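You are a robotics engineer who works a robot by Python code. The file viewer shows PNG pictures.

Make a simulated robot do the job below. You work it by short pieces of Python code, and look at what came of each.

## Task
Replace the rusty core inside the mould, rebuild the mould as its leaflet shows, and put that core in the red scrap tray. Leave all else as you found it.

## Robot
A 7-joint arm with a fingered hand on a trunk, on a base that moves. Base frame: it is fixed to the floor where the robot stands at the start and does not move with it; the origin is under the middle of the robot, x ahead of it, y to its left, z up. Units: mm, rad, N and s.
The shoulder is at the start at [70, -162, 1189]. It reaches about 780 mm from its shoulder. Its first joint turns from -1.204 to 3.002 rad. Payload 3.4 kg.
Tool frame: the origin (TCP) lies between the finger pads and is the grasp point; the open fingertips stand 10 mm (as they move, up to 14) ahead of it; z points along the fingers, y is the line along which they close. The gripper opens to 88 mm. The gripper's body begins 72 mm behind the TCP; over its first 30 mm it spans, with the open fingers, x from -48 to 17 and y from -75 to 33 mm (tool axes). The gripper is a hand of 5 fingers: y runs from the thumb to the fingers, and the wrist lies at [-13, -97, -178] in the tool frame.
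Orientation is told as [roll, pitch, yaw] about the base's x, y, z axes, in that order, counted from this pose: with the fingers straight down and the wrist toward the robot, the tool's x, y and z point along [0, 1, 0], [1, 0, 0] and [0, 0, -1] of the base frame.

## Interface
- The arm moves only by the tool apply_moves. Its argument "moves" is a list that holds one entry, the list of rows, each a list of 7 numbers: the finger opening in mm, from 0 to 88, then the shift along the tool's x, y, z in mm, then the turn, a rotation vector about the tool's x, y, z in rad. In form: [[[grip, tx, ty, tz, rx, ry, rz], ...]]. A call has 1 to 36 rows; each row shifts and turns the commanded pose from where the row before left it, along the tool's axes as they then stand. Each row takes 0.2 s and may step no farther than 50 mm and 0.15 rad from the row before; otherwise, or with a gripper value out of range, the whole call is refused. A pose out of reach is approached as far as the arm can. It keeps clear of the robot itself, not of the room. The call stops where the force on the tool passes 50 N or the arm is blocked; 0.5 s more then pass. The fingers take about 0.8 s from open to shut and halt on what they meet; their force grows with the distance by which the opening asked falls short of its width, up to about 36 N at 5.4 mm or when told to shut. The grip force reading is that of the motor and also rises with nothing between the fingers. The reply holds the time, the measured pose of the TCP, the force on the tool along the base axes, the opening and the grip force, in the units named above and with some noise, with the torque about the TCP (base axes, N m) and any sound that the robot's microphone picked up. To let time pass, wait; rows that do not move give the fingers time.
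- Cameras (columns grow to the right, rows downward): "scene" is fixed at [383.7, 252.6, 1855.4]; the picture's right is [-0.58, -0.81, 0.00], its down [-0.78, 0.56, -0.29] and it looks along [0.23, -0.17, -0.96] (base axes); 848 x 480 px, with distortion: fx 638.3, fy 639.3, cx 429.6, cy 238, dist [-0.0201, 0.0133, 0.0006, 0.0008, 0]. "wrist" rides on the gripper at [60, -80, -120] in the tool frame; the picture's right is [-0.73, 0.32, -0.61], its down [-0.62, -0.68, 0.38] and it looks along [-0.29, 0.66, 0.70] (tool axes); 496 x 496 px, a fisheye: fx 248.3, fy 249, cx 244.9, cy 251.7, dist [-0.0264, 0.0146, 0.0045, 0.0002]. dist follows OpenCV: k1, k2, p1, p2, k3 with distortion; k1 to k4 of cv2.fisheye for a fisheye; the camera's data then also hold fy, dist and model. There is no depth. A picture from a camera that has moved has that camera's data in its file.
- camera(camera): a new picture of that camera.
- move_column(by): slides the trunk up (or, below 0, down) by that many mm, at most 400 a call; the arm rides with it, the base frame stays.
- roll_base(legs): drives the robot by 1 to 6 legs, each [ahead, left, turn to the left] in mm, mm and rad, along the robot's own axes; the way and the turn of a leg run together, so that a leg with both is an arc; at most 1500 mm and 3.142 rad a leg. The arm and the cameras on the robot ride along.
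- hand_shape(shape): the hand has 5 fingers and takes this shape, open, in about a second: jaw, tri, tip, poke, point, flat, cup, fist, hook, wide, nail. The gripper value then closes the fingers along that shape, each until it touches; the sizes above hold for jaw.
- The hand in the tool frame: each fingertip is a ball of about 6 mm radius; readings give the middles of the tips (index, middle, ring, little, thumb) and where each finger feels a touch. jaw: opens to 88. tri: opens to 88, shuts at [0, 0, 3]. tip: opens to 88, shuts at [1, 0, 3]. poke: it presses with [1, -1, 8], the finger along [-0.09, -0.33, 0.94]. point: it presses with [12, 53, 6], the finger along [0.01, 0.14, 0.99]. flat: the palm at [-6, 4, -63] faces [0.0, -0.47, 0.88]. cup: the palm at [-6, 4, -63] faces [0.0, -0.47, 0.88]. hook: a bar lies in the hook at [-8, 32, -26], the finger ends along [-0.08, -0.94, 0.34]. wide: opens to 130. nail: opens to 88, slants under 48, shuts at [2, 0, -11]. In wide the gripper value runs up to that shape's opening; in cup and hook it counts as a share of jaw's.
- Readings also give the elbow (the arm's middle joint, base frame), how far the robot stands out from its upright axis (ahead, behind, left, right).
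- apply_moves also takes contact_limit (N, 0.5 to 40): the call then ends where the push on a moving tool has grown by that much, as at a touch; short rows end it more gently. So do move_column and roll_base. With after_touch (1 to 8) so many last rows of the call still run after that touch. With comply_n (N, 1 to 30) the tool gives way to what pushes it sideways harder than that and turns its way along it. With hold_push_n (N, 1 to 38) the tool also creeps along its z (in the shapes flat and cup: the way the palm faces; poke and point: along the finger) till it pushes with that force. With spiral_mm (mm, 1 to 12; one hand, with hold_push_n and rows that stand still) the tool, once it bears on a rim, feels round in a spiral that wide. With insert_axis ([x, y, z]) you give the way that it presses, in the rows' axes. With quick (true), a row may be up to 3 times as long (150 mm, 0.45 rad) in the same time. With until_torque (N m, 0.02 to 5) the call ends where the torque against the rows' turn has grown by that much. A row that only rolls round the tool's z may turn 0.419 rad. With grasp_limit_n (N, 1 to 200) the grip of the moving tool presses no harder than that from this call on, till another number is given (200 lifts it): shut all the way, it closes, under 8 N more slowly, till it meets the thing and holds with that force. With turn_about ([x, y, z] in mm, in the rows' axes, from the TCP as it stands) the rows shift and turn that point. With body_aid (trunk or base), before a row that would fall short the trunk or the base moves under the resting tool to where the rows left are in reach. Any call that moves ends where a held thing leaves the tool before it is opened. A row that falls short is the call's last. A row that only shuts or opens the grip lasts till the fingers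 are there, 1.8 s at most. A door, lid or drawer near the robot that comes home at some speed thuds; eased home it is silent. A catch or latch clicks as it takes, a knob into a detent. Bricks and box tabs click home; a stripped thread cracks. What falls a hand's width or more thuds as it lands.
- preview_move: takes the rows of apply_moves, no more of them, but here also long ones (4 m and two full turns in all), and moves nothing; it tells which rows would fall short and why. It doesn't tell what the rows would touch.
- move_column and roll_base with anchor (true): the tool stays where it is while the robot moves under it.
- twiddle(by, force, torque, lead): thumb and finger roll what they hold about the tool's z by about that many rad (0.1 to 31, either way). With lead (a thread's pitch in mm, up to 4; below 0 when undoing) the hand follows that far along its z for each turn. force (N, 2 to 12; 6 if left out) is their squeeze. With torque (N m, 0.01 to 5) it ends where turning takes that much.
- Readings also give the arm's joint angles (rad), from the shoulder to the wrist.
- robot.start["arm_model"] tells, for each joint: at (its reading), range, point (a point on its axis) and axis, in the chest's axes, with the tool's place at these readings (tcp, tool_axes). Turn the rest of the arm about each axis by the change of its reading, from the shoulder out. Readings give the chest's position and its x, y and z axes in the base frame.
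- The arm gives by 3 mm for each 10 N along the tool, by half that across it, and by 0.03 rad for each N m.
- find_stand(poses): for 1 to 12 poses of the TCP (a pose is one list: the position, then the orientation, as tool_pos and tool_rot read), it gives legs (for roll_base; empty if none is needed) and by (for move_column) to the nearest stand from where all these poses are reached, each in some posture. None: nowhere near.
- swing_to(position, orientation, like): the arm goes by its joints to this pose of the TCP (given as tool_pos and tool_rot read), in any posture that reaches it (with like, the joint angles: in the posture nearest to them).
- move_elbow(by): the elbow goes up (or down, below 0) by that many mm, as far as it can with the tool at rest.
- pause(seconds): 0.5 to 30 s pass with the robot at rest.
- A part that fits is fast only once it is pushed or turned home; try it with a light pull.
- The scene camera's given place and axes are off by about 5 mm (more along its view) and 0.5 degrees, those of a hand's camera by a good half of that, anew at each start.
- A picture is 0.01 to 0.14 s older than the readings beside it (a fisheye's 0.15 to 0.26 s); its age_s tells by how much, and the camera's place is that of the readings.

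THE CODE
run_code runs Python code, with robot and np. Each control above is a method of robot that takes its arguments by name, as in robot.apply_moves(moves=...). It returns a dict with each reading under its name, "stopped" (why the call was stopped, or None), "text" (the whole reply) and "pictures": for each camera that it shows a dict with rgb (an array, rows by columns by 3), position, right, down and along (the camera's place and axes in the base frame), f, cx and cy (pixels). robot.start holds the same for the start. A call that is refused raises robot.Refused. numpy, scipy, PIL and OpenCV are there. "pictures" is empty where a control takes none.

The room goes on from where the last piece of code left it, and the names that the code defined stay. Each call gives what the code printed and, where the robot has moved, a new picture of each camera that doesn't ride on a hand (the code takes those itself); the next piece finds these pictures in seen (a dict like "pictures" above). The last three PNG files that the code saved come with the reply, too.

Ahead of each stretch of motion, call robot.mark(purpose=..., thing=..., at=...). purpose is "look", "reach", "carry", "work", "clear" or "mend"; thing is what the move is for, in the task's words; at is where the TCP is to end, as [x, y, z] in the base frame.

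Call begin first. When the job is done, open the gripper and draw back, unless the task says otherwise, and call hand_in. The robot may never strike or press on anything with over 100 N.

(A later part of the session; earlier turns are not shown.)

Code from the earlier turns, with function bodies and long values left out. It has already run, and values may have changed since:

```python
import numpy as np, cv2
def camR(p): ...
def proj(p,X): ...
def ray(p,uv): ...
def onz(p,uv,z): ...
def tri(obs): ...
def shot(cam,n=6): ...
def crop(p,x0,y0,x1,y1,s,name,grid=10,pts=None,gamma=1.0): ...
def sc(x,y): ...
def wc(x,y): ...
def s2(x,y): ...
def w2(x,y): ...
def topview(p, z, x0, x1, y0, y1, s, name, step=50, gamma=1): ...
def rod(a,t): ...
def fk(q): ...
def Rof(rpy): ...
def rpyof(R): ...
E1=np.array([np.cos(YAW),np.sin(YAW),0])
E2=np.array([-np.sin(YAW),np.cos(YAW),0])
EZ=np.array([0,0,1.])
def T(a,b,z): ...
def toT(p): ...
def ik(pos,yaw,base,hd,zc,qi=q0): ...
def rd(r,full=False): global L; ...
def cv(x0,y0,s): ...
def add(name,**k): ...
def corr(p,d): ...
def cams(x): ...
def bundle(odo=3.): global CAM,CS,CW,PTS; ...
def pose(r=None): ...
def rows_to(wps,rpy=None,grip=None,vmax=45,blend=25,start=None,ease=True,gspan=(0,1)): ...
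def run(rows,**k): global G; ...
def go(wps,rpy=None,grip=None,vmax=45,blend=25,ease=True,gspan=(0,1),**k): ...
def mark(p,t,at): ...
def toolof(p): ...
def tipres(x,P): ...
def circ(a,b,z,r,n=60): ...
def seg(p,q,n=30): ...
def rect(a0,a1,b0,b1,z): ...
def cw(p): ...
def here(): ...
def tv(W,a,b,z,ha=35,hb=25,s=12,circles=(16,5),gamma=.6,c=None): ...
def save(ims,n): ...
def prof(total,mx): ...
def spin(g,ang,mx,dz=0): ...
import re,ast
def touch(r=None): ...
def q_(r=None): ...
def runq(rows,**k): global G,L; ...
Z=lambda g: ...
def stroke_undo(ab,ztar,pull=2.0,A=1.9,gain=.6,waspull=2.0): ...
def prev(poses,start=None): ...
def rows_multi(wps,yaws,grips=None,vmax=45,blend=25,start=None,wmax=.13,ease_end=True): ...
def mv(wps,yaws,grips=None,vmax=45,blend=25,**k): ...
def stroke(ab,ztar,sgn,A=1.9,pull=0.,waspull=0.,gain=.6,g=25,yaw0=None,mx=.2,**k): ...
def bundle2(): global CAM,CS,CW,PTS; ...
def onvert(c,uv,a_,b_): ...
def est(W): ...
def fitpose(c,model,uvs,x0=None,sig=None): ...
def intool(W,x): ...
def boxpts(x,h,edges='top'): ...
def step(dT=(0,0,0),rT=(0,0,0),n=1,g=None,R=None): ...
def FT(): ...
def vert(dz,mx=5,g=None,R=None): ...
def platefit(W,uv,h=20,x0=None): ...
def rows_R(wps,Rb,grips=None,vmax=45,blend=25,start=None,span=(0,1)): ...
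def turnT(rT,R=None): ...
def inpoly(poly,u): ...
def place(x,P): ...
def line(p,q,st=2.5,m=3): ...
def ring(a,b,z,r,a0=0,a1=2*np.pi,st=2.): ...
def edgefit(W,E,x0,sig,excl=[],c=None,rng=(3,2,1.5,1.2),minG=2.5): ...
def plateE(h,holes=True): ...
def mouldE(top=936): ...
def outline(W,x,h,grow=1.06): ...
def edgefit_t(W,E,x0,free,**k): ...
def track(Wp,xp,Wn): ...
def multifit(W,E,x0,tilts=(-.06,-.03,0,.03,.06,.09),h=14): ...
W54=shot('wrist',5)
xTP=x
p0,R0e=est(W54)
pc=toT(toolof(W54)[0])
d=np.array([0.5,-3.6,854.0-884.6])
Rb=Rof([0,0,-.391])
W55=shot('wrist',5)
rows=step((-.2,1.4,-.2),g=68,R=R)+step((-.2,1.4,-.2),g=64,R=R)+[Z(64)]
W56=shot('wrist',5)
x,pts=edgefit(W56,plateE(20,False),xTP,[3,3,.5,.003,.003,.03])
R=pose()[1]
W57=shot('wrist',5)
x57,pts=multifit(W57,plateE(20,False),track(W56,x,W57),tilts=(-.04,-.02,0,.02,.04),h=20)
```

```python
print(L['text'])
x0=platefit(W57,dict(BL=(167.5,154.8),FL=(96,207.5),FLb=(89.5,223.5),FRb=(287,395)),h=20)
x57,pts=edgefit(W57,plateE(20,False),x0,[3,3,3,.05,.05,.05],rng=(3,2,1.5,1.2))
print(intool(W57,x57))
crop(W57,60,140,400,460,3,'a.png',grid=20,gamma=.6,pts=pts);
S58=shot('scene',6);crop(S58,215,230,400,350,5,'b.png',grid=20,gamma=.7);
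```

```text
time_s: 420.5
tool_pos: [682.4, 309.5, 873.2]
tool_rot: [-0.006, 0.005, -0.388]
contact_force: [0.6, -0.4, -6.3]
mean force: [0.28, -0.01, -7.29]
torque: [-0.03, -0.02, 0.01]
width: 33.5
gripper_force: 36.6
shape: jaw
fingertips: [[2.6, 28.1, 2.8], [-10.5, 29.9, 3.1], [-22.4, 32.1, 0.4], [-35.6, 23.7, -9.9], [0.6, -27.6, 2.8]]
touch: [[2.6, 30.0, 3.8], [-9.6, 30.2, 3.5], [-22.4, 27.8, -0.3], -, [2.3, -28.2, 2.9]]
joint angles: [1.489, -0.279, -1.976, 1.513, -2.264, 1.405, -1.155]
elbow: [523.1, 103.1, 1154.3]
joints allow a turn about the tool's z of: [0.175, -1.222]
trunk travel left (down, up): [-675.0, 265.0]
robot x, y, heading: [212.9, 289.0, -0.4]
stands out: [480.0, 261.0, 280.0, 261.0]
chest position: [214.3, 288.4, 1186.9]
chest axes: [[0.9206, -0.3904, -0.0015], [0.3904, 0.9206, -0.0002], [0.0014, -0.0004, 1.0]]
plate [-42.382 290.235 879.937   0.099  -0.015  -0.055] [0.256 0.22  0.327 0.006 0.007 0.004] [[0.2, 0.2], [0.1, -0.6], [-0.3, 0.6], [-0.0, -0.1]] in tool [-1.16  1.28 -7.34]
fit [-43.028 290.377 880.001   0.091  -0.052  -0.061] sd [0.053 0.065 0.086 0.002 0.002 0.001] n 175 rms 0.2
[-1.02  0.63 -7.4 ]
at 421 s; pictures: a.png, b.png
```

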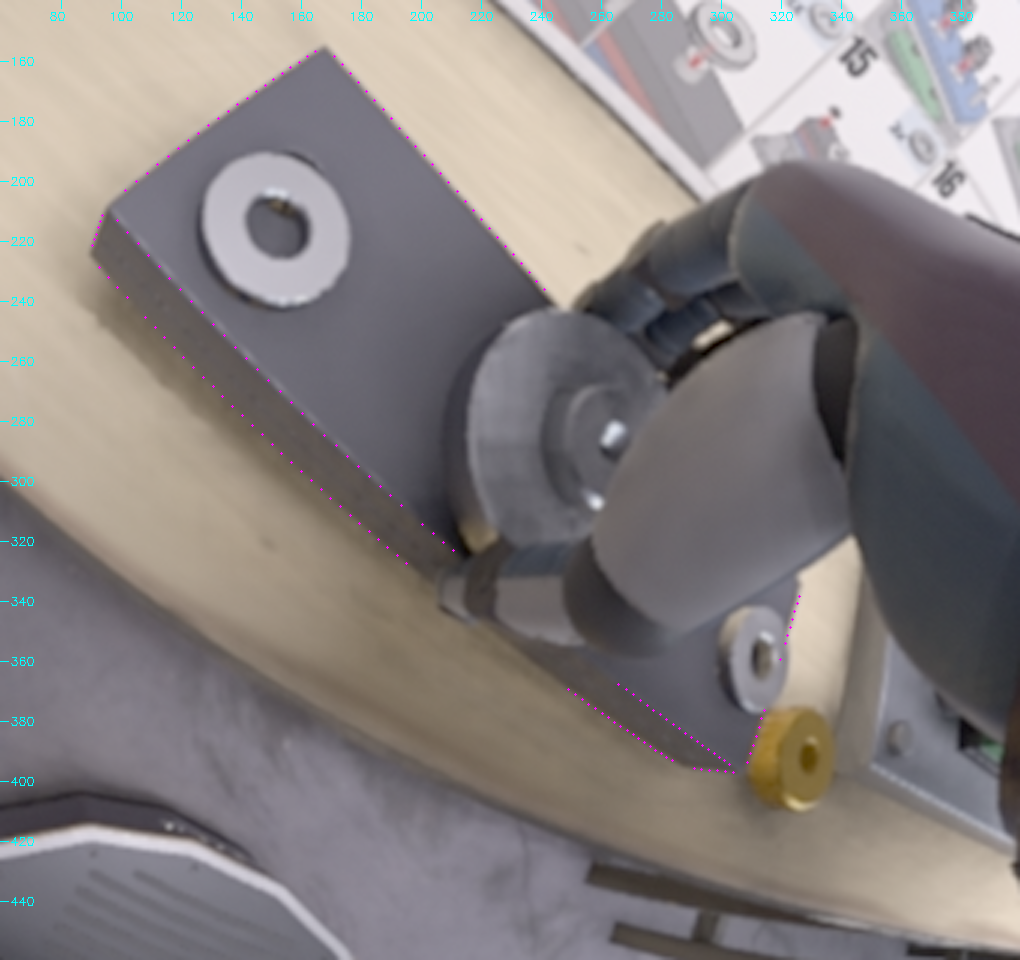

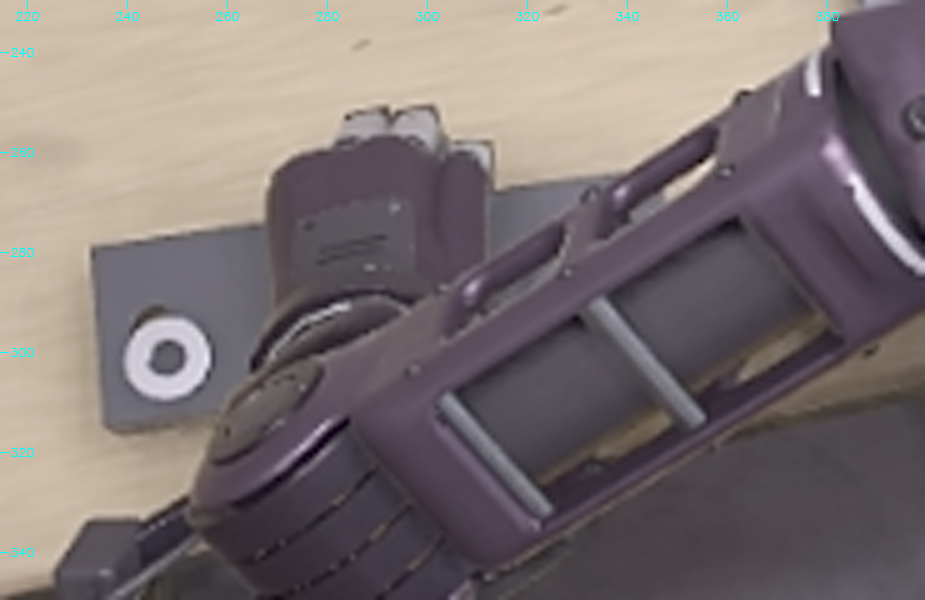

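```python
def pv(W,x,a,b,z,ha=30,hb=30,s=9,circles=(6.6,13.5),gamma=.6):
    c=cw(W)
    aa,bb=np.meshgrid(a+ha-(np.arange(int(2*ha*s))+.5)/s,b+hb-(np.arange(int(2*hb*s))+.5)/s,indexing='ij')
    X=place(x,np.c_[aa.ravel(),bb.ravel(),np.full(aa.size,z)])
    uv=proj(c,X).reshape(aa.shape+(2,)).astype(np.float32)
    im=cv2.remap(W['rgb'].astype(np.float32),uv[...,0],uv[...,1],cv2.INTER_CUBIC)
    im=np.ascontiguousarray((255*(np.clip(im,0,255)/255)**gamma).astype(np.uint8))
    for r in circles: cv2.circle(im,(int(hb*s),int(ha*s)),int(r*s),(255,0,255),1)
    return im
save([pv(W57,x57,0,72.3,4),pv(W57,x57,0,-72.3,4)],'a.png')
x56=edgefit(W56,plateE(20,False),xTP,[3,3,.5,.003,.003,.03])[0]
save([pv(W56,x56,0,72.3,4),pv(W56,x56,0,-72.3,4)],'b.png')
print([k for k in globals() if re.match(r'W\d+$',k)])
```

```text
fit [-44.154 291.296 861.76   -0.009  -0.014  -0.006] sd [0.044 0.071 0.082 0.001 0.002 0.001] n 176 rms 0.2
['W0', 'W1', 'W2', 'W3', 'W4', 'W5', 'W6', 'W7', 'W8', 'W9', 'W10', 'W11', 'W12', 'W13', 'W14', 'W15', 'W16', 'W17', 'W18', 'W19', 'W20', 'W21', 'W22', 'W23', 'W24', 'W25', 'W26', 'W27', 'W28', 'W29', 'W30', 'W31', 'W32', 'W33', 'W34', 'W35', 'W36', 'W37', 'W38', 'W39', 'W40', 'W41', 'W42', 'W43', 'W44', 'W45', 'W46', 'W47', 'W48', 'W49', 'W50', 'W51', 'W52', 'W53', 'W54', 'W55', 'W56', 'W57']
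at 421 s; pictures: a.png, b.png
```

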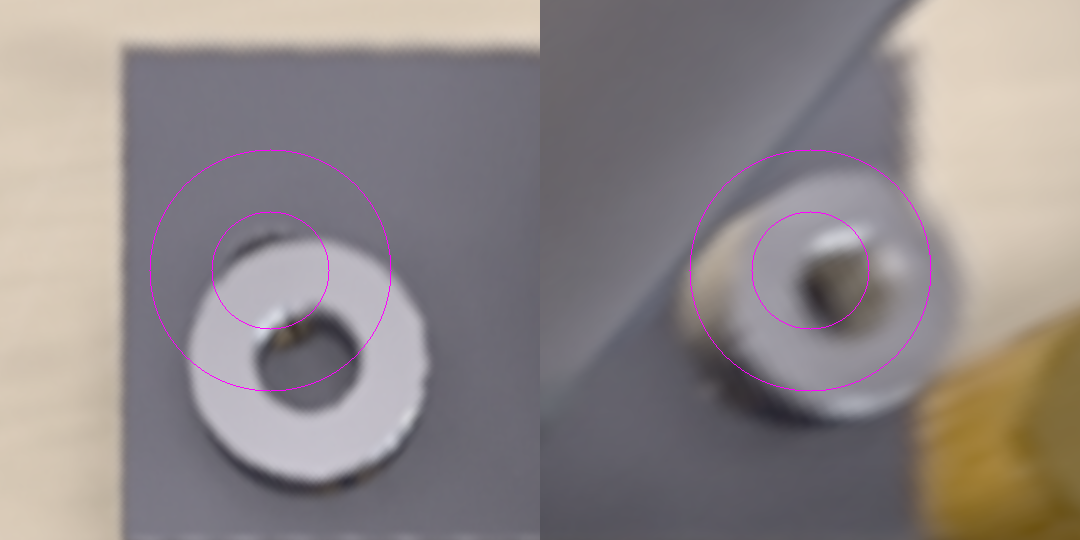

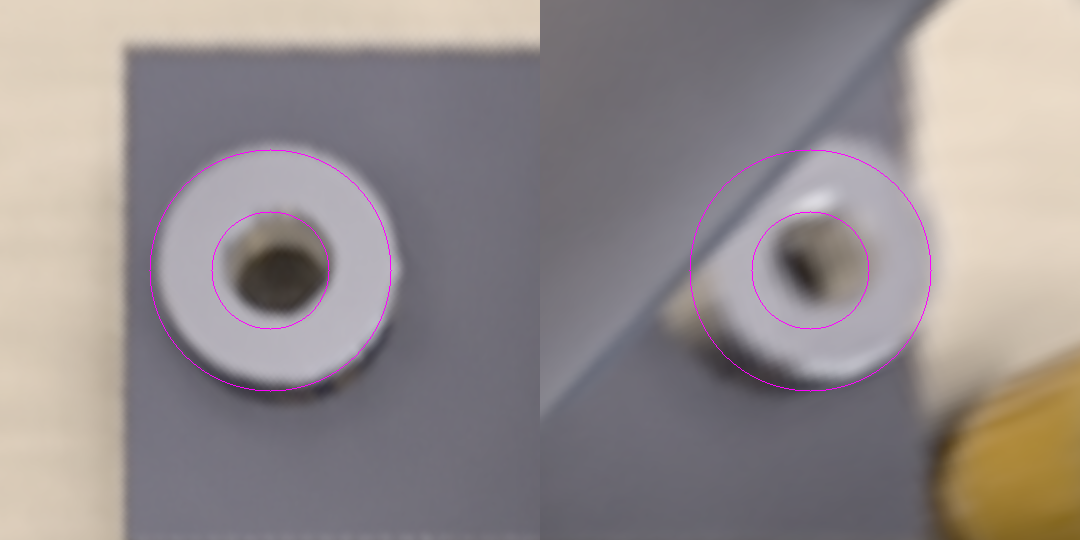

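```python
mark('mend','top plate',T(-43,292,855))
R=pose()[1]
Rb=turnT((-.098,.035,.052))
p=pose()[0]
rows=rows_R([p+EZ*(-11)],Rb,vmax=2.5)
rd(runq(rows));FT()
R=pose()[1]
rd(runq(vert(-10,2,g=0,R=R),contact_limit=5));FT()
W59=shot('wrist',5)
x59,pts=edgefit(W59,plateE(20,False),track(W57,x57,W59),[3,3,3,.05,.05,.05],rng=(4,3,2,1.5,1.2))
print(intool(W59,x59))
crop(W59,60,140,400,460,3,'a.png',grid=20,gamma=.6,pts=pts);
```

```text
t 422.4 [-43.2 291.8 864. ] [-0.1, 0.037, -0.339] F [0.5, -1.1, -5.4] tq [0.02, 0.03, -0.03] w 33.1 gf 36.2 [[2.2, 29.2, 3.3], [-11.0, 28.8, 3.8], [-23.6, 28.0, -0.4], None, [2.0, -28.0, 2.8]] None
t 422.4 T [-43.2 291.8 864. ] rot [-0.1, 0.037, -0.339] F [0.5, -1.1, -5.4] tq [0.02, 0.03, -0.03] w 33.1 gf 36.2 stop None
    ['touch: [[2.2, 29.2, 3.3], [-11.0, 28.8, 3.8], [-23.6, 28.0, -0.4], -, [2.0, -28.0, 2.8]]', "joints allow a turn about the tool's z of: [0.175, -1.222]"]
   F(e1,e2,z) [ 0.9 -0.8 -5.4] T [ 0.01  0.04 -0.03]
t 424.1 [-42.9 291.  855.5] [-0.098, 0.035, -0.337] F [0.8, 0.3, -4.3] tq [0.09, -0.08, 0.04] w 32.8 gf 36.4 [[5.2, 28.9, 3.4], [-9.1, 29.7, 4.5], [-23.0, 30.5, -0.3], None, [-0.8, -28.0, 3.4]] None
t 424.1 T [-42.9 291.  855.5] rot [-0.098, 0.035, -0.337] F [0.8, 0.3, -4.3] tq [0.09, -0.08, 0.04] w 32.8 gf 36.4 stop None
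    ['touch: [[5.2, 28.9, 3.4], [-9.1, 29.7, 4.5], [-23.0, 30.5, -0.3], -, [-0.8, -28.0, 3.4]]', "joints allow a turn about the tool's z of: [0.175, -1.222]"]
   F(e1,e2,z) [ 0.6  0.6 -4.3] T [ 0.11 -0.04  0.04]
fit [-44.36  292.218 861.703  -0.027  -0.013   0.01 ] sd [0.083 0.14  0.144 0.003 0.004 0.002] n 110 rms 0.54
[ 0.07 -0.5  -6.43]
at 424 s; pictures: scene, a.png
```

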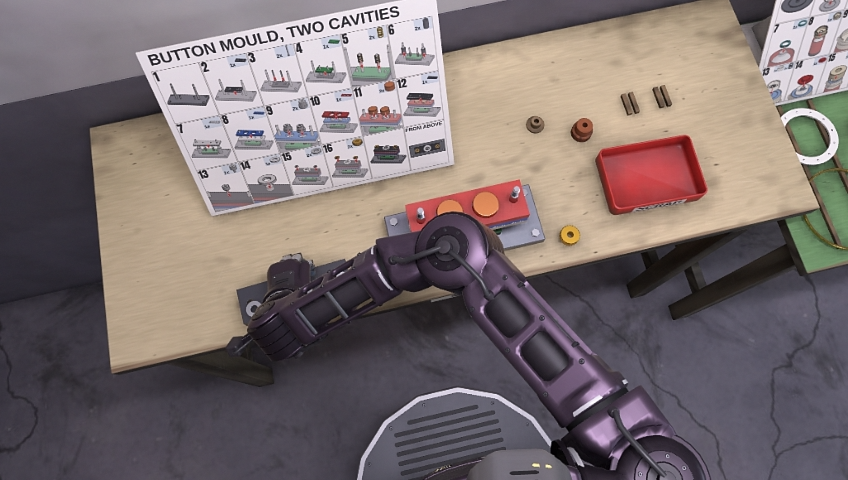

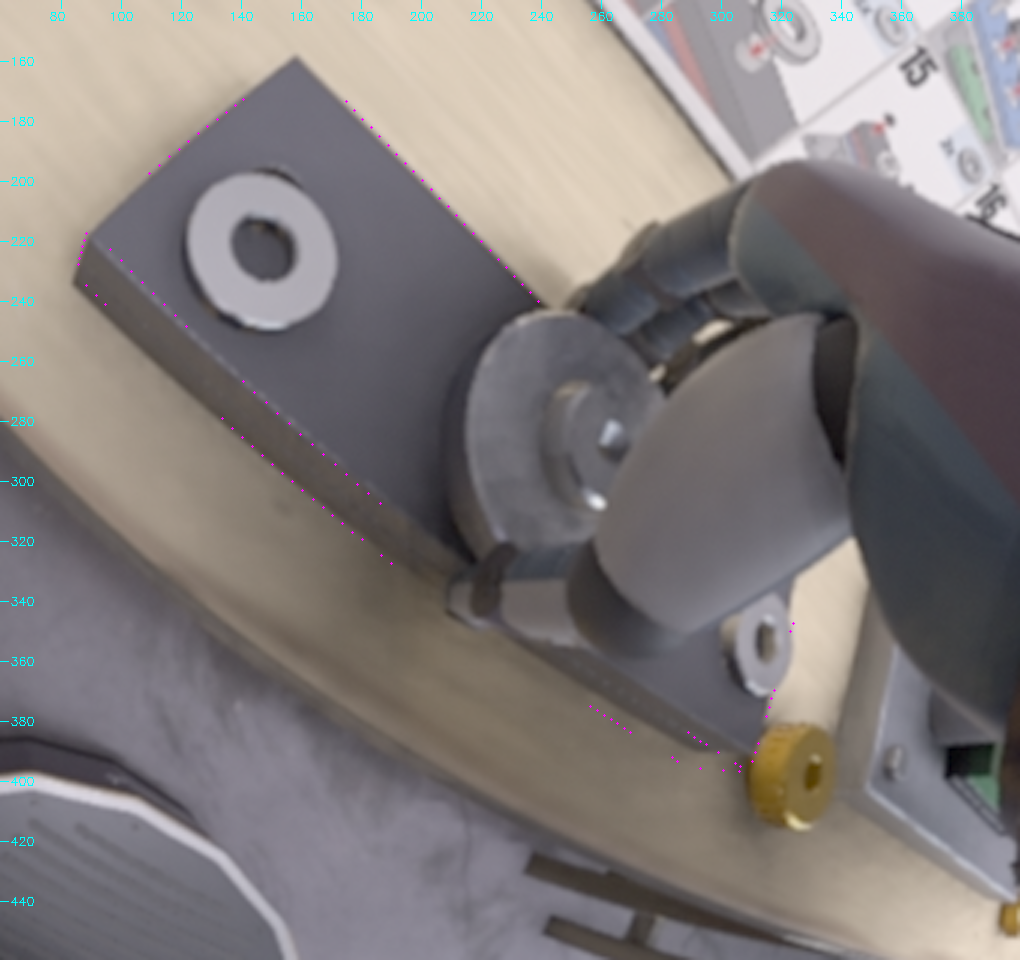

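```python
x0=platefit(W59,dict(BL=(158,158),FL=(89.5,217.5),FLb=(84,233.5),FRb=(292,389)),h=20)
x59,pts=edgefit(W59,plateE(20,False),x0,[3,3,3,.05,.05,.05],rng=(3,2,1.5,1.2))
print(intool(W59,x59),[toT(q).round(1) for q in place(x59,np.array([[0,90,-20.],[0,-90,-20.]]))])
crop(W59,60,140,400,460,3,'a.png',grid=20,gamma=.6,pts=pts);
```

```text
plate [-42.043 292.076 862.225  -0.018   0.006   0.054] [0.233 0.205 0.345 0.005 0.008 0.003] [[0.1, -0.0], [-0.4, -0.2], [0.3, 0.2], [-0.1, -0.1]] in tool [-0.26  1.78 -7.01]
fit [-43.046 291.854 861.917  -0.006  -0.002   0.053] sd [0.048 0.058 0.097 0.002 0.002 0.001] n 168 rms 0.23
[-0.39  0.78 -6.65] [array([-47.8, 381.6, 841.4]), array([-38.2, 201.9, 842.5])]
at 424 s; pictures: a.png
```

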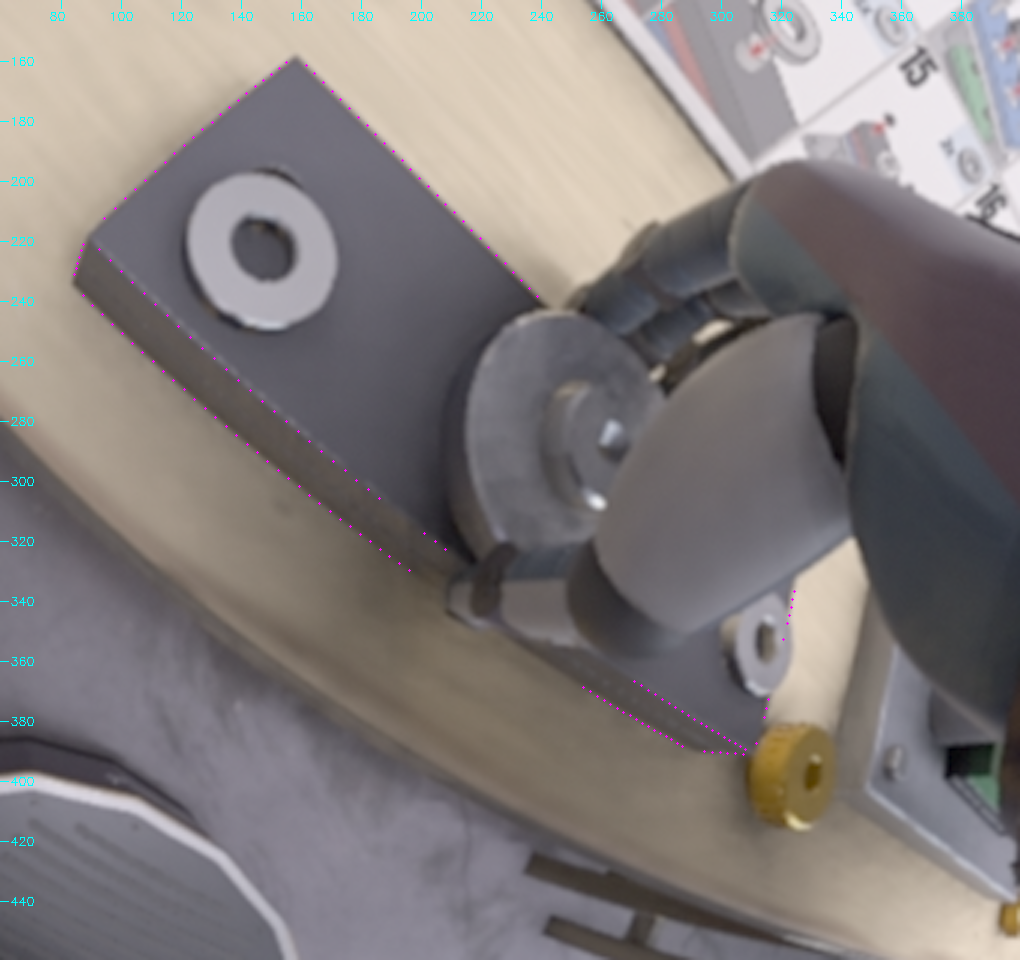

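```python
R=pose()[1]
mark('mend','top plate',T(-43,292,880))
rd(runq(vert(-1.2,1.2,g=0,R=R)+[Z(30),Z(45),Z(50),Z(54),Z(58),Z(66),Z(74)]));FT()
mark('mend','left washer',T(-56.5,360,892))
p=pose()[0]
rows=rows_R([p+EZ*45,T(-56.5,360,900)],Rof([0,0,-.39]),grips=[74,60],vmax=25,blend=15,span=(.25,1))
rd(runq(rows))
rd(robot.hand_shape(shape='nail'),True)
W60=shot('wrist',5)
crop(W60,100,160,400,460,3,'a.png',grid=20,gamma=.6);
```

```text
t 427.2 [-44.1 290.2 853.1] [-0.098, 0.037, -0.339] F [0.36, 0.05, 0.08] tq [0.01, 0.02, 0.02] w 73.4 gf 0.1 None None
t 427.2 T [-44.1 290.2 853.1] rot [-0.098, 0.037, -0.339] F [-0.6, 0.3, 0.1] tq [0.01, 0.02, 0.02] w 73.4 gf 0.1 stop None
    ['mean force: [0.36, 0.05, 0.08]', "joints allow a turn about the tool's z of: [0.175, -1.222]"]
   F(e1,e2,z) [0.3 0.2 0.1] T [0.   0.02 0.02]
t 428.7 [-50.3 331.5 900.3] [-0.037, 0.02, -0.37] F [-1.3, 0.0, -0.6] tq [-0.02, -0.01, -0.02] w 63.8 gf 0.0 None None
t 428.7 T [-50.3 331.5 900.3] rot [-0.037, 0.02, -0.37] F [-1.3, 0.0, -0.6] tq [-0.02, -0.01, -0.02] w 63.8 gf 0.0 stop None
    ['out of reach, approached as far as the arm can: row 5 (row 5: joint 2, 6 at its end (1 is at the shoulder); short by 8.0 mm and 0.017 rad)', "joints allow a turn about the tool's z of: [0.0, -1.222]"]
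t 429.6 T [-50.3 331.2 900.1] rot [-0.037, 0.02, -0.37] F [0.1, 1.1, 0.5] tq [-0.03, -0.02, -0.01] w 79.0 gf 0.1 stop None
time_s: 429.6
tool_pos: [689.8, 347.7, 900.1]
tool_rot: [-0.037, 0.02, -0.37]
contact_force: [0.1, 1.1, 0.5]
torque: [-0.03, -0.02, -0.01]
width: 79.0
gripper_force: 0.1
shape: nail
fingertips: [[-0.7, 46.9, 2.3], [-6.4, -2.6, -36.0], [-20.3, -5.6, -42.2], [-31.0, -7.7, -46.8], [-0.5, -50.6, 1.4]]
joint angles: [1.545, -0.415, -1.944, 1.354, -2.136, 1.401, -1.253]
elbow: [521.9, 143.5, 1169.8]
trunk travel left (down, up): [-675.0, 265.0]
robot x, y, heading: [212.9, 289.0, -0.4]
stands out: [471.0, 261.0, 322.0, 261.0]
chest position: [212.4, 287.7, 1189.3]
chest axes: [[0.9206, -0.3904, -0.0008], [0.3904, 0.9206, -0.0001], [0.0007, -0.0002, 1.0]]
at 431 s; pictures: scene, a.png
```

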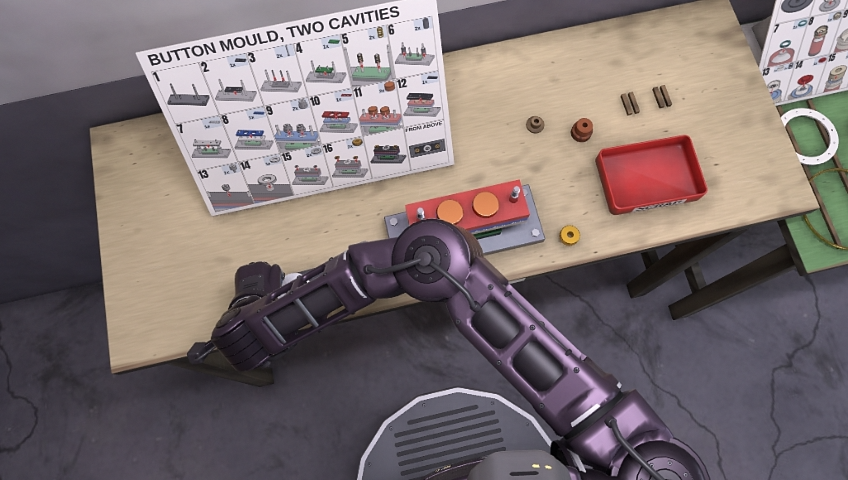

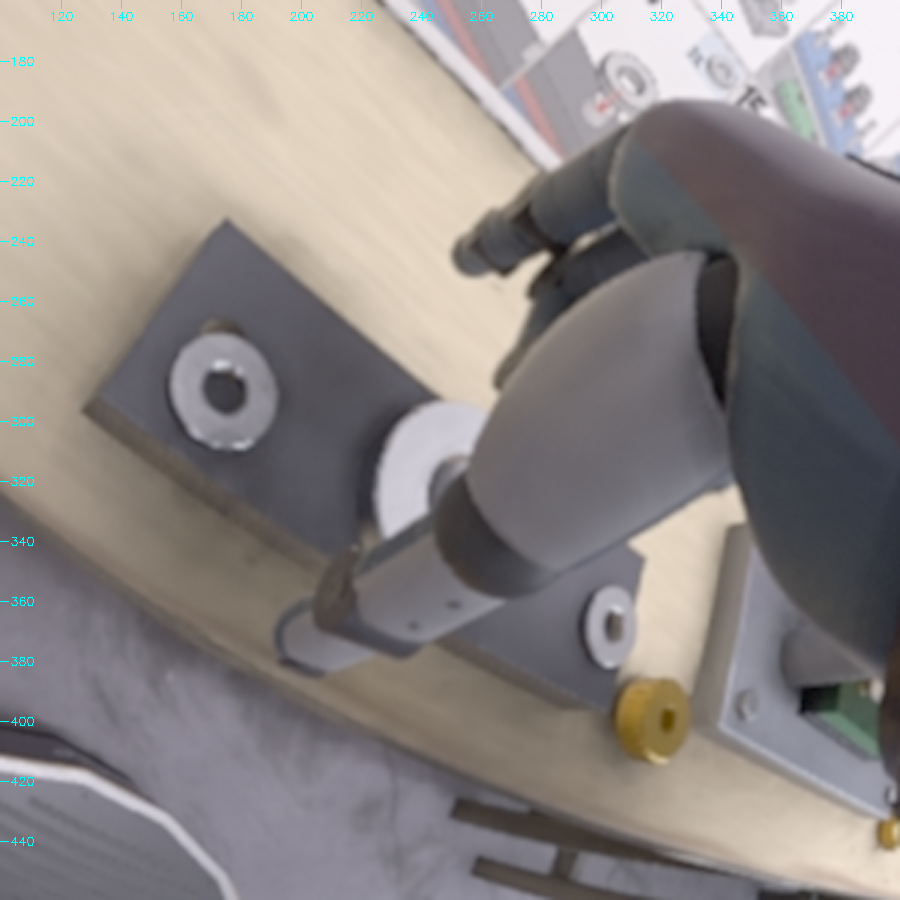

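```python
x60,pts=edgefit(W60,plateE(20,False),[-43,291.9,861.8,0,0,.053],[3,3,.5,.003,.003,.03],rng=(5,3,2,1.5,1.2))
def washfit(W,a,b,z,r=13.5,ri=5.75,sig=3,a0=0,a1=2*np.pi):
    return edgefit(W,ring(0,0,0,r,st=1.5,a0=a0,a1=a1),[a,b,z,0,0,0],[sig,sig,.01,1e-4,1e-4,1e-4],rng=(4,2.5,1.5,1.2))
save([tv(W60,-56.5,360,867,ha=25,hb=25,s=10,circles=(13.5,5.75)),tv(W60,-41.5,217,867,ha=25,hb=25,s=10,circles=(13.5,5.75))],'a.png')
for yaw in (-.5,-.6,-.7,-.9,-1.1):
    print(yaw);prev([(T(-56.5,360,890),yaw),(T(-56.5,360,866),yaw),(T(-56.5,360,885),yaw),(T(20,345,885),yaw),(T(20,345,846),yaw)])
```

```text
fit [-43.437 292.425 861.47   -0.004  -0.012   0.032] sd [0.068 0.087 0.163 0.002 0.003 0.001] n 171 rms 0.37
-0.5
would fall short: row 1, 2, 3, 4, 5 (row 1: joint 2, 6 at its end (1 is at the shoulder); short by 31.0 mm and 0.14 rad; no clear posture reaches the last pose from here; it does with the base 71.0 mm ahead and 71.0 to the left; it does with the tool turned by [0.227, -0.122, 0.0] rad about the base axes; with body_aid the robot looks for a place from which the rows are in reach)

-0.6
would fall short: row 1, 2, 3, 4, 5 (row 1: joint 2, 6 at its end (1 is at the shoulder); short by 31.0 mm and 0.227 rad; no clear posture reaches the last pose from here; it does with the base 71.0 mm ahead and 71.0 to the left; it does with the tool turned by [0.209, -0.14, 0.0] rad about the base axes; with body_aid the robot looks for a place from which the rows are in reach)

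-0.7
would fall short: row 1, 2, 3, 4, 5 (row 1: joint 2, 6 at its end (1 is at the shoulder); short by 31.0 mm and 0.332 rad; no clear posture reaches the last pose from here; it does with the base 71.0 mm ahead and 71.0 to the left; it does with the tool turned by [0.192, -0.175, 0.0] rad about the base axes; with body_aid the robot looks for a place from which the rows are in reach)

-0.9
would fall short: row 1, 2, 3, 4, 5 (row 1: joint 2, 6 at its end (1 is at the shoulder); short by 32.0 mm and 0.524 rad; no clear posture reaches the last pose from here; it does with the base 0.0 mm ahead and 100.0 to the left; it does with the tool turned by [0.524, -0.052, 0.0] rad about the base axes; with body_aid the robot looks for a place from which the rows are in reach)

-1.1
would fall short: row 1, 2, 3, 4, 5 (row 1: joint 2, 6 at its end (1 is at the shoulder); short by 32.0 mm and 0.733 rad; no clear posture reaches the last pose from here; it does with the base 0.0 mm ahead and 200.0 to the left; it does with the tool turned by [0.506, -0.157, 0.0] rad about the base axes; with body_aid the robot looks for a place from which the rows are in reach)
at 433 s; pictures: scene, a.png
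```

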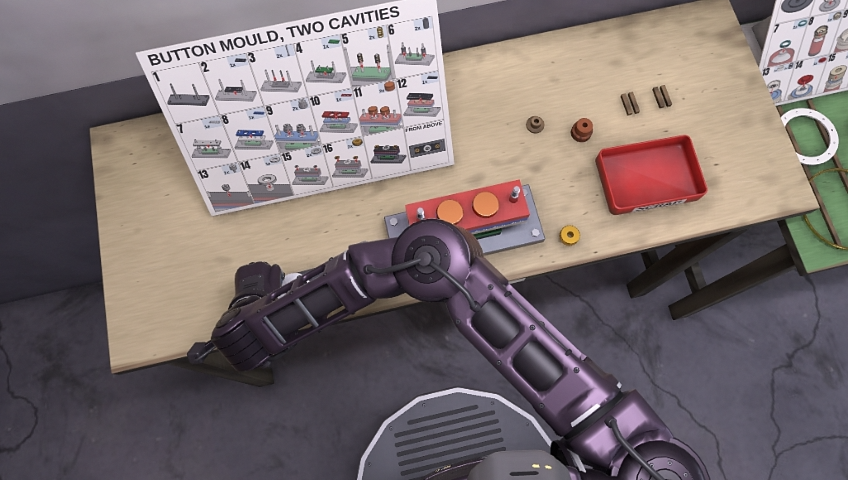

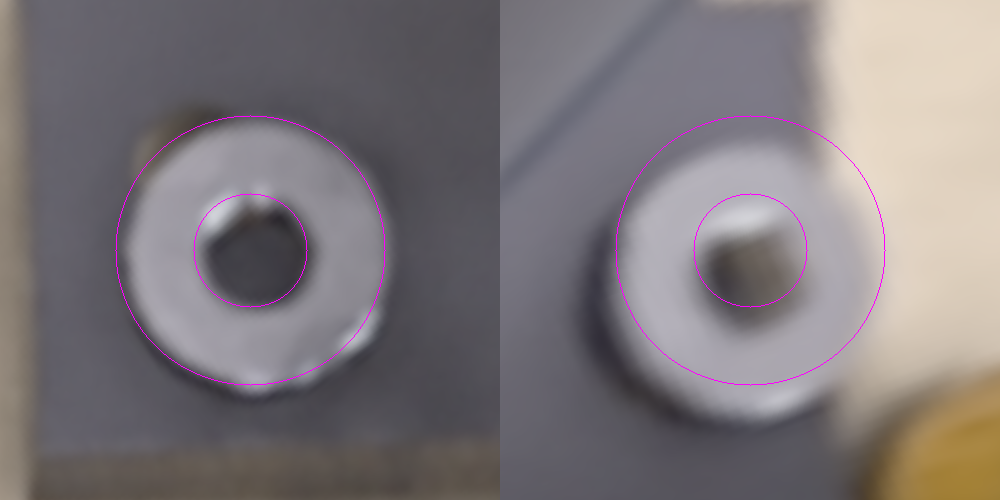

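```python
for yaw in (-.25,-.1,.1,.3,.5):
    print(yaw);prev([(T(-56.5,359.5,885),yaw),(T(-56.5,359.5,862),yaw),(T(-56.5,359.5,885),yaw),(T(20,330,885),yaw),(T(20,330,843),yaw),(T(-44,217,890),yaw),(T(-44,217,862),yaw)])
```

```text
-0.25
would fall short: row 2 (row 2: the arm would meet the robot's body; short by 4.0 mm and 0.0 rad; another posture of the arm reaches the last pose; with body_aid the robot looks for a place from which the rows are in reach)

-0.1
every row is in reach

0.1
every row is in reach

0.3
every row is in reach

0.5
every row is in reach
at 436 s; pictures: scene
```

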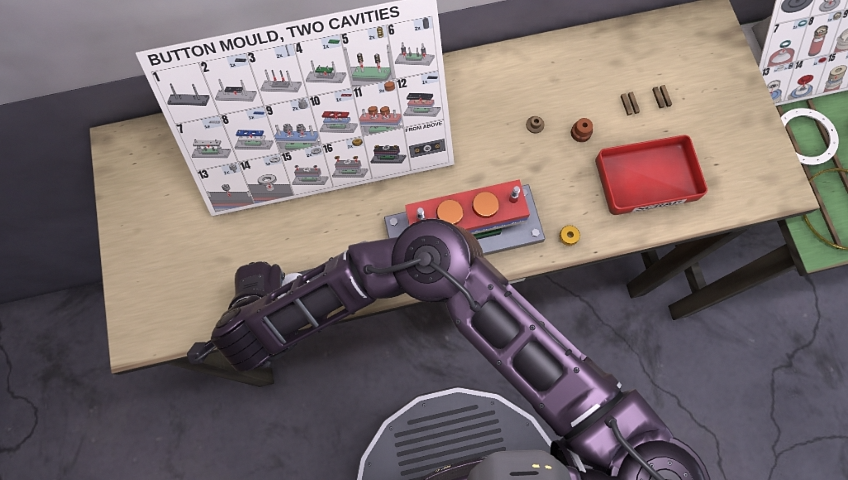

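```python
mark('mend','left washer',T(-56.8,359.5,868))
rows=rows_R([T(-56.8,359.5,895),T(-56.8,359.5,880)],Rof([0,0,.1]),grips=[46,38],vmax=15,blend=10,span=(0,.7))
rd(runq(rows+[Z(38),Z(38)]),True)
W61=shot('wrist',5)
xw,pts=washfit(W61,-56.8,359.5,867)
print(intool(W61,xw))
crop(W61,140,200,340,400,4,'a.png',grid=20,gamma=.6,pts=pts);
```

```text
t 438.1 [-57.4 359.3 879.5] [0.004, -0.005, 0.099] F [0.09, 0.2, -0.26] tq [0.03, 0.0, 0.02] w 37.6 gf 0.0 None None
t 438.1 T [-57.4 359.3 879.5] rot [0.004, -0.005, 0.099] F [0.8, 1.1, 0.3] tq [0.03, 0.0, 0.02] w 37.6 gf 0.0 stop None
    ['mean force: [0.09, 0.2, -0.26]', "joints allow a turn about the tool's z of: [0.349, -0.873]"]
time_s: 438.1
tool_pos: [694.0, 376.4, 879.5]
tool_rot: [0.004, -0.005, 0.099]
contact_force: [0.8, 1.1, 0.3]
mean force: [0.09, 0.2, -0.26]
torque: [0.03, 0.0, 0.02]
width: 37.6
gripper_force: 0.0
shape: nail
fingertips: [[1.6, 24.9, -11.4], [-7.5, -3.9, -39.3], [-20.9, -6.0, -46.0], [-29.5, -7.5, -52.3], [1.5, -25.6, -12.5]]
joint angles: [1.283, -0.291, -1.763, 1.403, -2.475, 1.251, -1.744]
elbow: [511.3, 111.4, 1102.2]
joints allow a turn about the tool's z of: [0.349, -0.873]
trunk travel left (down, up): [-675.0, 265.0]
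robot x, y, heading: [212.9, 289.0, -0.4]
stands out: [460.0, 261.0, 304.0, 261.0]
chest position: [213.6, 288.2, 1189.5]
chest axes: [[0.9206, -0.3904, -0.0008], [0.3904, 0.9206, 0.0], [0.0007, -0.0003, 1.0]]
fit [-55.396 357.622 867.      0.      0.     -0.   ] sd [0.078 0.091 0.01  0.    0.    0.   ] n 42 rms 0.45
[-3.18  0.67 13.05]
at 438 s; pictures: scene, a.png
```

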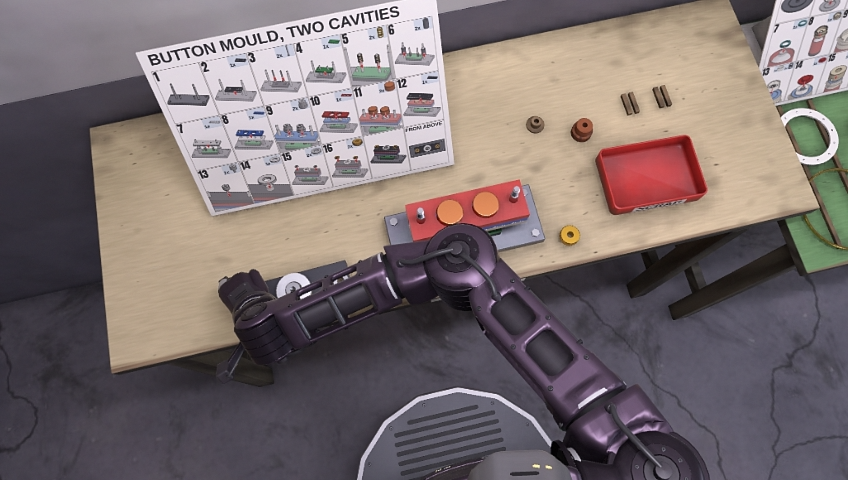

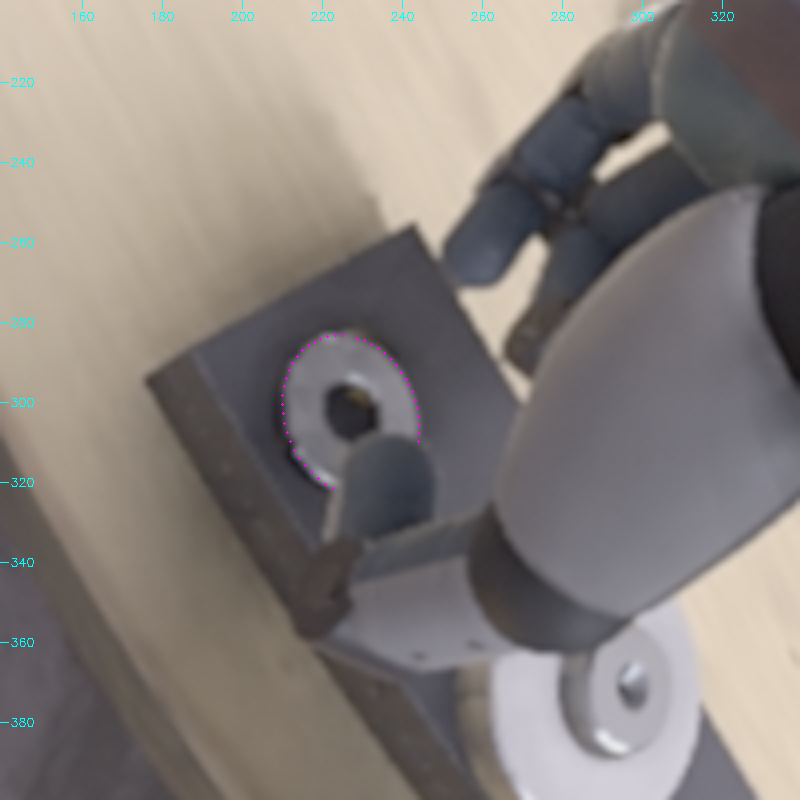

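```python
p0,R0e=est(W61)
tgt=p0+R0e@np.array([-4.0,0.6,0])
rows=rows_R([tgt+EZ*(-10),tgt+EZ*(860-toT(p0)[2])],Rof([0,0,.1]),vmax=8,blend=5,start=(p0,R0e))
rd(runq(rows))
rd(runq([Z(38)]*4,hold_push_n=3),True);FT()
W62=shot('wrist',5)
xw,pts=washfit(W62,-56,358,867)
print(intool(W62,xw))
crop(W62,160,200,320,360,5,'a.png',grid=20,gamma=.6,pts=pts);
```

```text
t 439.3 [-54.  356.8 860.6] [-0.003, 0.002, 0.097] F [0.1, -0.4, -0.1] tq [0.03, 0.0, 0.0] w 37.7 gf 0.1 None None
t 439.3 T [-54.  356.8 860.6] rot [-0.003, 0.002, 0.097] F [0.1, -0.4, -0.1] tq [0.03, 0.0, 0.0] w 37.7 gf 0.1 stop None
    ["joints allow a turn about the tool's z of: [0.349, -0.873]"]
t 440.3 [-55.1 357.9 855.7] [-0.003, 0.002, 0.097] F [0.28, 0.01, -0.31] tq [0.01, -0.04, 0.0] w 37.7 gf 0.0 [[4.1, 23.1, -3.8], None, None, None, None] None
t 440.3 T [-55.1 357.9 855.7] rot [-0.003, 0.002, 0.097] F [-0.1, -1.0, 1.0] tq [0.01, -0.04, 0.0] w 37.7 gf 0.0 stop None
    ['mean force: [0.28, 0.01, -0.31]', 'touch: [[4.1, 23.1, -3.8], -, -, -, -]', "joints allow a turn about the tool's z of: [0.349, -0.873]"]
time_s: 440.3
tool_pos: [695.6, 374.2, 855.7]
tool_rot: [-0.003, 0.002, 0.097]
contact_force: [-0.1, -1.0, 1.0]
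mean force: [0.28, 0.01, -0.31]
torque: [0.01, -0.04, 0.0]
width: 37.7
gripper_force: 0.0
shape: nail
fingertips: [[1.3, 25.0, -9.7], [-7.5, -3.9, -39.3], [-20.9, -6.0, -46.0], [-29.5, -7.5, -52.3], [1.5, -25.6, -12.5]]
touch: [[4.1, 23.1, -3.8], -, -, -, -]
joint angles: [1.203, -0.284, -1.749, 1.356, -2.538, 1.239, -1.792]
elbow: [501.8, 110.2, 1080.8]
joints allow a turn about the tool's z of: [0.349, -0.873]
trunk travel left (down, up): [-675.0, 265.0]
robot x, y, heading: [212.9, 289.0, -0.4]
stands out: [464.0, 261.0, 301.0, 261.0]
chest position: [214.5, 287.9, 1187.5]
chest axes: [[0.9206, -0.3904, -0.0007], [0.3904, 0.9206, 0.0001], [0.0006, -0.0004, 1.0]]
   F(e1,e2,z) [ 0.3  0.1 -0.3] T [ 0.02 -0.03  0.  ]
fit [-57.646 359.37  866.999  -0.      0.     -0.   ] sd [0.081 0.085 0.01  0.    0.    0.   ] n 35 rms 0.49
[  2.22  -2.43 -11.12]
at 440 s; pictures: scene, a.png
```

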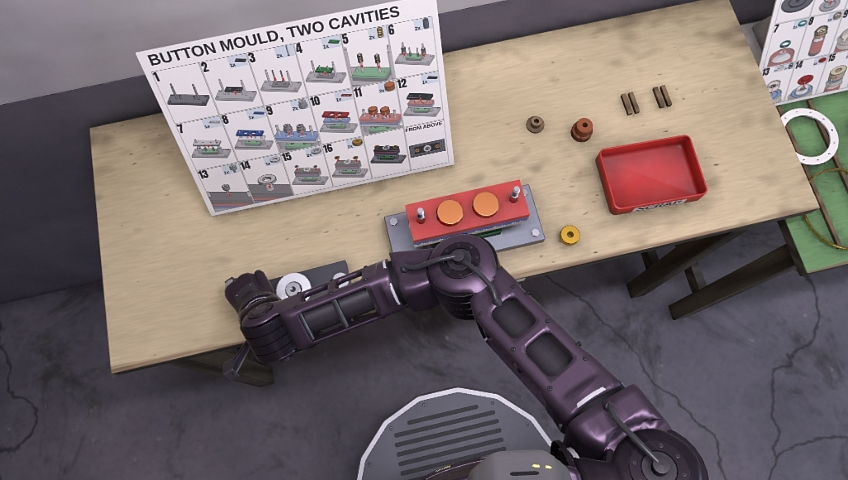

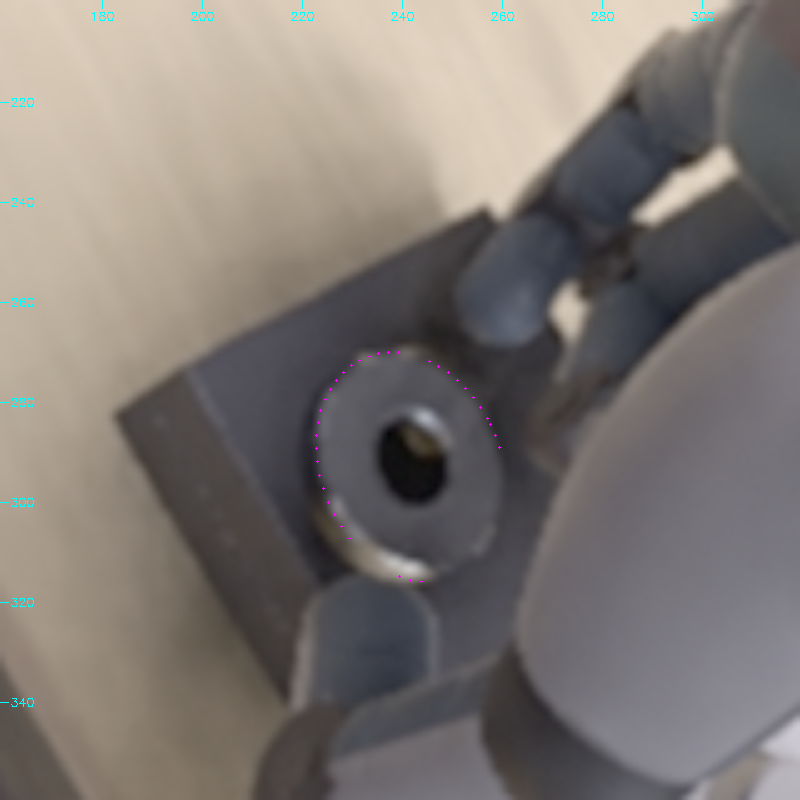

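```python
rd(runq([Z(0),Z(0)],hold_push_n=3,grasp_limit_n=5),True)
R=pose()[1]
rd(runq(step((0,0,20),n=3,g=0,R=R)+[Z(0)]),True)
W63=shot('wrist',5)
crop(W63,160,200,320,360,5,'a.png',grid=20,gamma=.6);
```

```text
t 442.2 [-55.6 357.8 855.6] [-0.001, 0.002, 0.098] F [-0.22, -0.88, 3.58] tq [0.03, 0.03, 0.04] w 19.1 gf 4.7 [[2.0, 11.1, -7.9], None, None, None, [0.7, -13.9, -7.4]] None
t 442.2 T [-55.6 357.8 855.6] rot [-0.001, 0.002, 0.098] F [-1.2, -0.8, 2.8] tq [0.03, 0.03, 0.04] w 19.1 gf 4.7 stop None
    ['mean force: [-0.22, -0.88, 3.58]', 'touch: [[2.0, 11.1, -7.9], -, -, -, [0.7, -13.9, -7.4]]', "joints allow a turn about the tool's z of: [0.349, -0.873]"]
time_s: 442.2
tool_pos: [695.1, 374.3, 855.6]
tool_rot: [-0.001, 0.002, 0.098]
contact_force: [-1.2, -0.8, 2.8]
mean force: [-0.22, -0.88, 3.58]
torque: [0.03, 0.03, 0.04]
width: 19.1
gripper_force: 4.7
shape: nail
fingertips: [[2.0, 14.4, -10.2], [-7.0, -2.8, -46.5], [-20.9, -6.2, -50.7], [-30.7, -6.8, -56.1], [2.1, -17.4, -10.7]]
touch: [[2.0, 11.1, -7.9], -, -, -, [0.7, -13.9, -7.4]]
joint angles: [1.203, -0.284, -1.749, 1.354, -2.538, 1.237, -1.792]
elbow: [501.8, 110.2, 1080.8]
joints allow a turn about the tool's z of: [0.349, -0.873]
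trunk travel left (down, up): [-675.0, 265.0]
robot x, y, heading: [212.9, 289.0, -0.4]
stands out: [458.0, 261.0, 300.0, 261.0]
chest position: [212.2, 286.7, 1188.1]
chest axes: [[0.9206, -0.3904, -0.0003], [0.3904, 0.9206, 0.0004], [0.0001, -0.0005, 1.0]]
t 443.1 [-55.  358.3 874.5] [-0.001, 0.002, 0.097] F [-0.5, -0.7, 0.0] tq [0.03, 0.02, -0.02] w 17.7 gf 4.9 [[-0.2, 10.6, -5.5], None, None, None, [1.8, -13.8, -4.4]] None
t 443.1 T [-55.  358.3 874.5] rot [-0.001, 0.002, 0.097] F [-0.5, -0.7, 0.0] tq [0.03, 0.02, -0.02] w 17.7 gf 4.9 stop None
    ['touch: [[-0.2, 10.6, -5.5], -, -, -, [1.8, -13.8, -4.4]]', "joints allow a turn about the tool's z of: [0.349, -0.873]"]
time_s: 443.1
tool_pos: [695.8, 374.6, 874.5]
tool_rot: [-0.001, 0.002, 0.097]
contact_force: [-0.5, -0.7, 0.0]
torque: [0.03, 0.02, -0.02]
width: 17.7
gripper_force: 4.9
shape: nail
fingertips: [[2.0, 14.4, -10.2], [-7.1, -2.1, -47.5], [-21.6, -5.5, -53.5], [-31.4, -5.3, -58.2], [2.1, -17.4, -10.7]]
touch: [[-0.2, 10.6, -5.5], -, -, -, [1.8, -13.8, -4.4]]
joint angles: [1.239, -0.281, -1.724, 1.396, -2.506, 1.276, -1.792]
elbow: [508.9, 107.7, 1091.4]
joints allow a turn about the tool's z of: [0.349, -0.873]
trunk travel left (down, up): [-675.0, 265.0]
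robot x, y, heading: [212.9, 289.0, -0.4]
stands out: [456.0, 261.0, 300.0, 261.0]
chest position: [213.4, 288.4, 1189.3]
chest axes: [[0.9206, -0.3904, -0.0007], [0.3904, 0.9206, 0.0001], [0.0007, -0.0003, 1.0]]
at 443 s; pictures: scene, a.png
```

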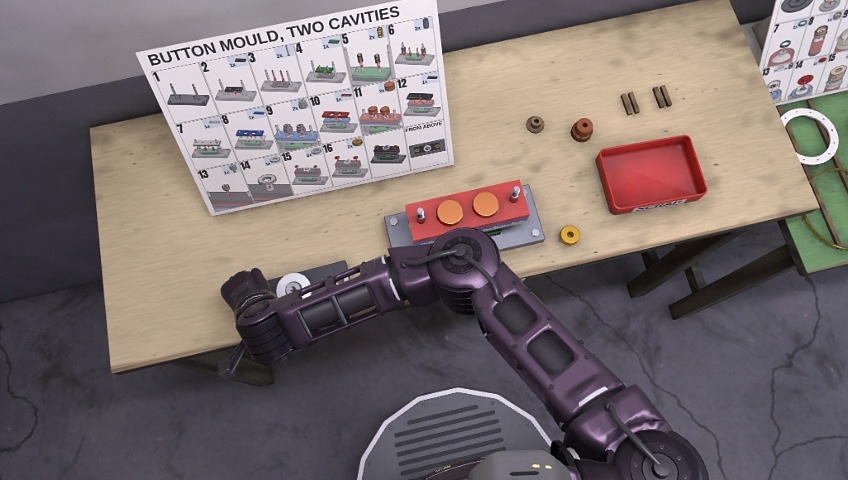

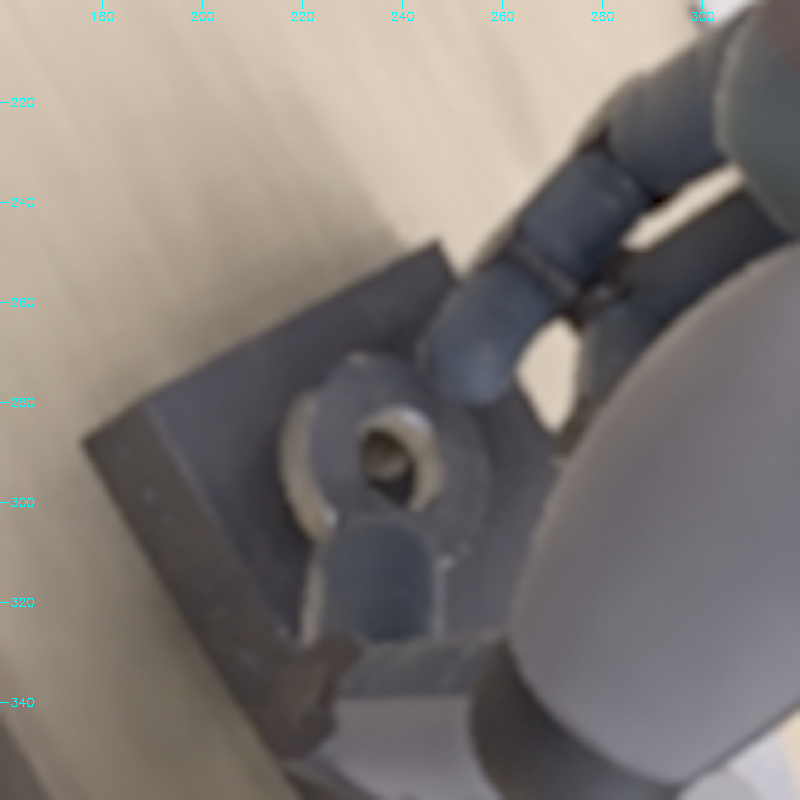

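```python
mark('mend','left washer',T(18,345,837))
rows=rows_R([T(-30,355,868),T(18,345,868),T(18,345,843)],Rof([0,0,.1]),vmax=20,blend=12)
rd(runq(rows))
W64=shot('wrist',3)
crop(W64,160,200,320,360,5,'a.png',grid=20,gamma=.6);
```

```text
t 445.1 [ 18.4 343.6 848.9] [0.001, 0.006, 0.099] F [1.0, -1.1, 12.5] tq [-0.03, 0.45, 0.03] w 17.6 gf 4.9 [[-2.1, 11.3, -4.8], None, None, None, [0.0, -25.2, -7.4]] None
t 445.1 T [ 18.4 343.6 848.9] rot [0.001, 0.006, 0.099] F [1.0, -1.1, 12.5] tq [-0.03, 0.45, 0.03] w 17.6 gf 4.9 stop None
    ['touch: [[-2.1, 11.3, -4.8], -, -, -, [0.0, -25.2, -7.4]]', "joints allow a turn about the tool's z of: [0.349, -0.524]"]
at 445 s; pictures: scene, a.png
```

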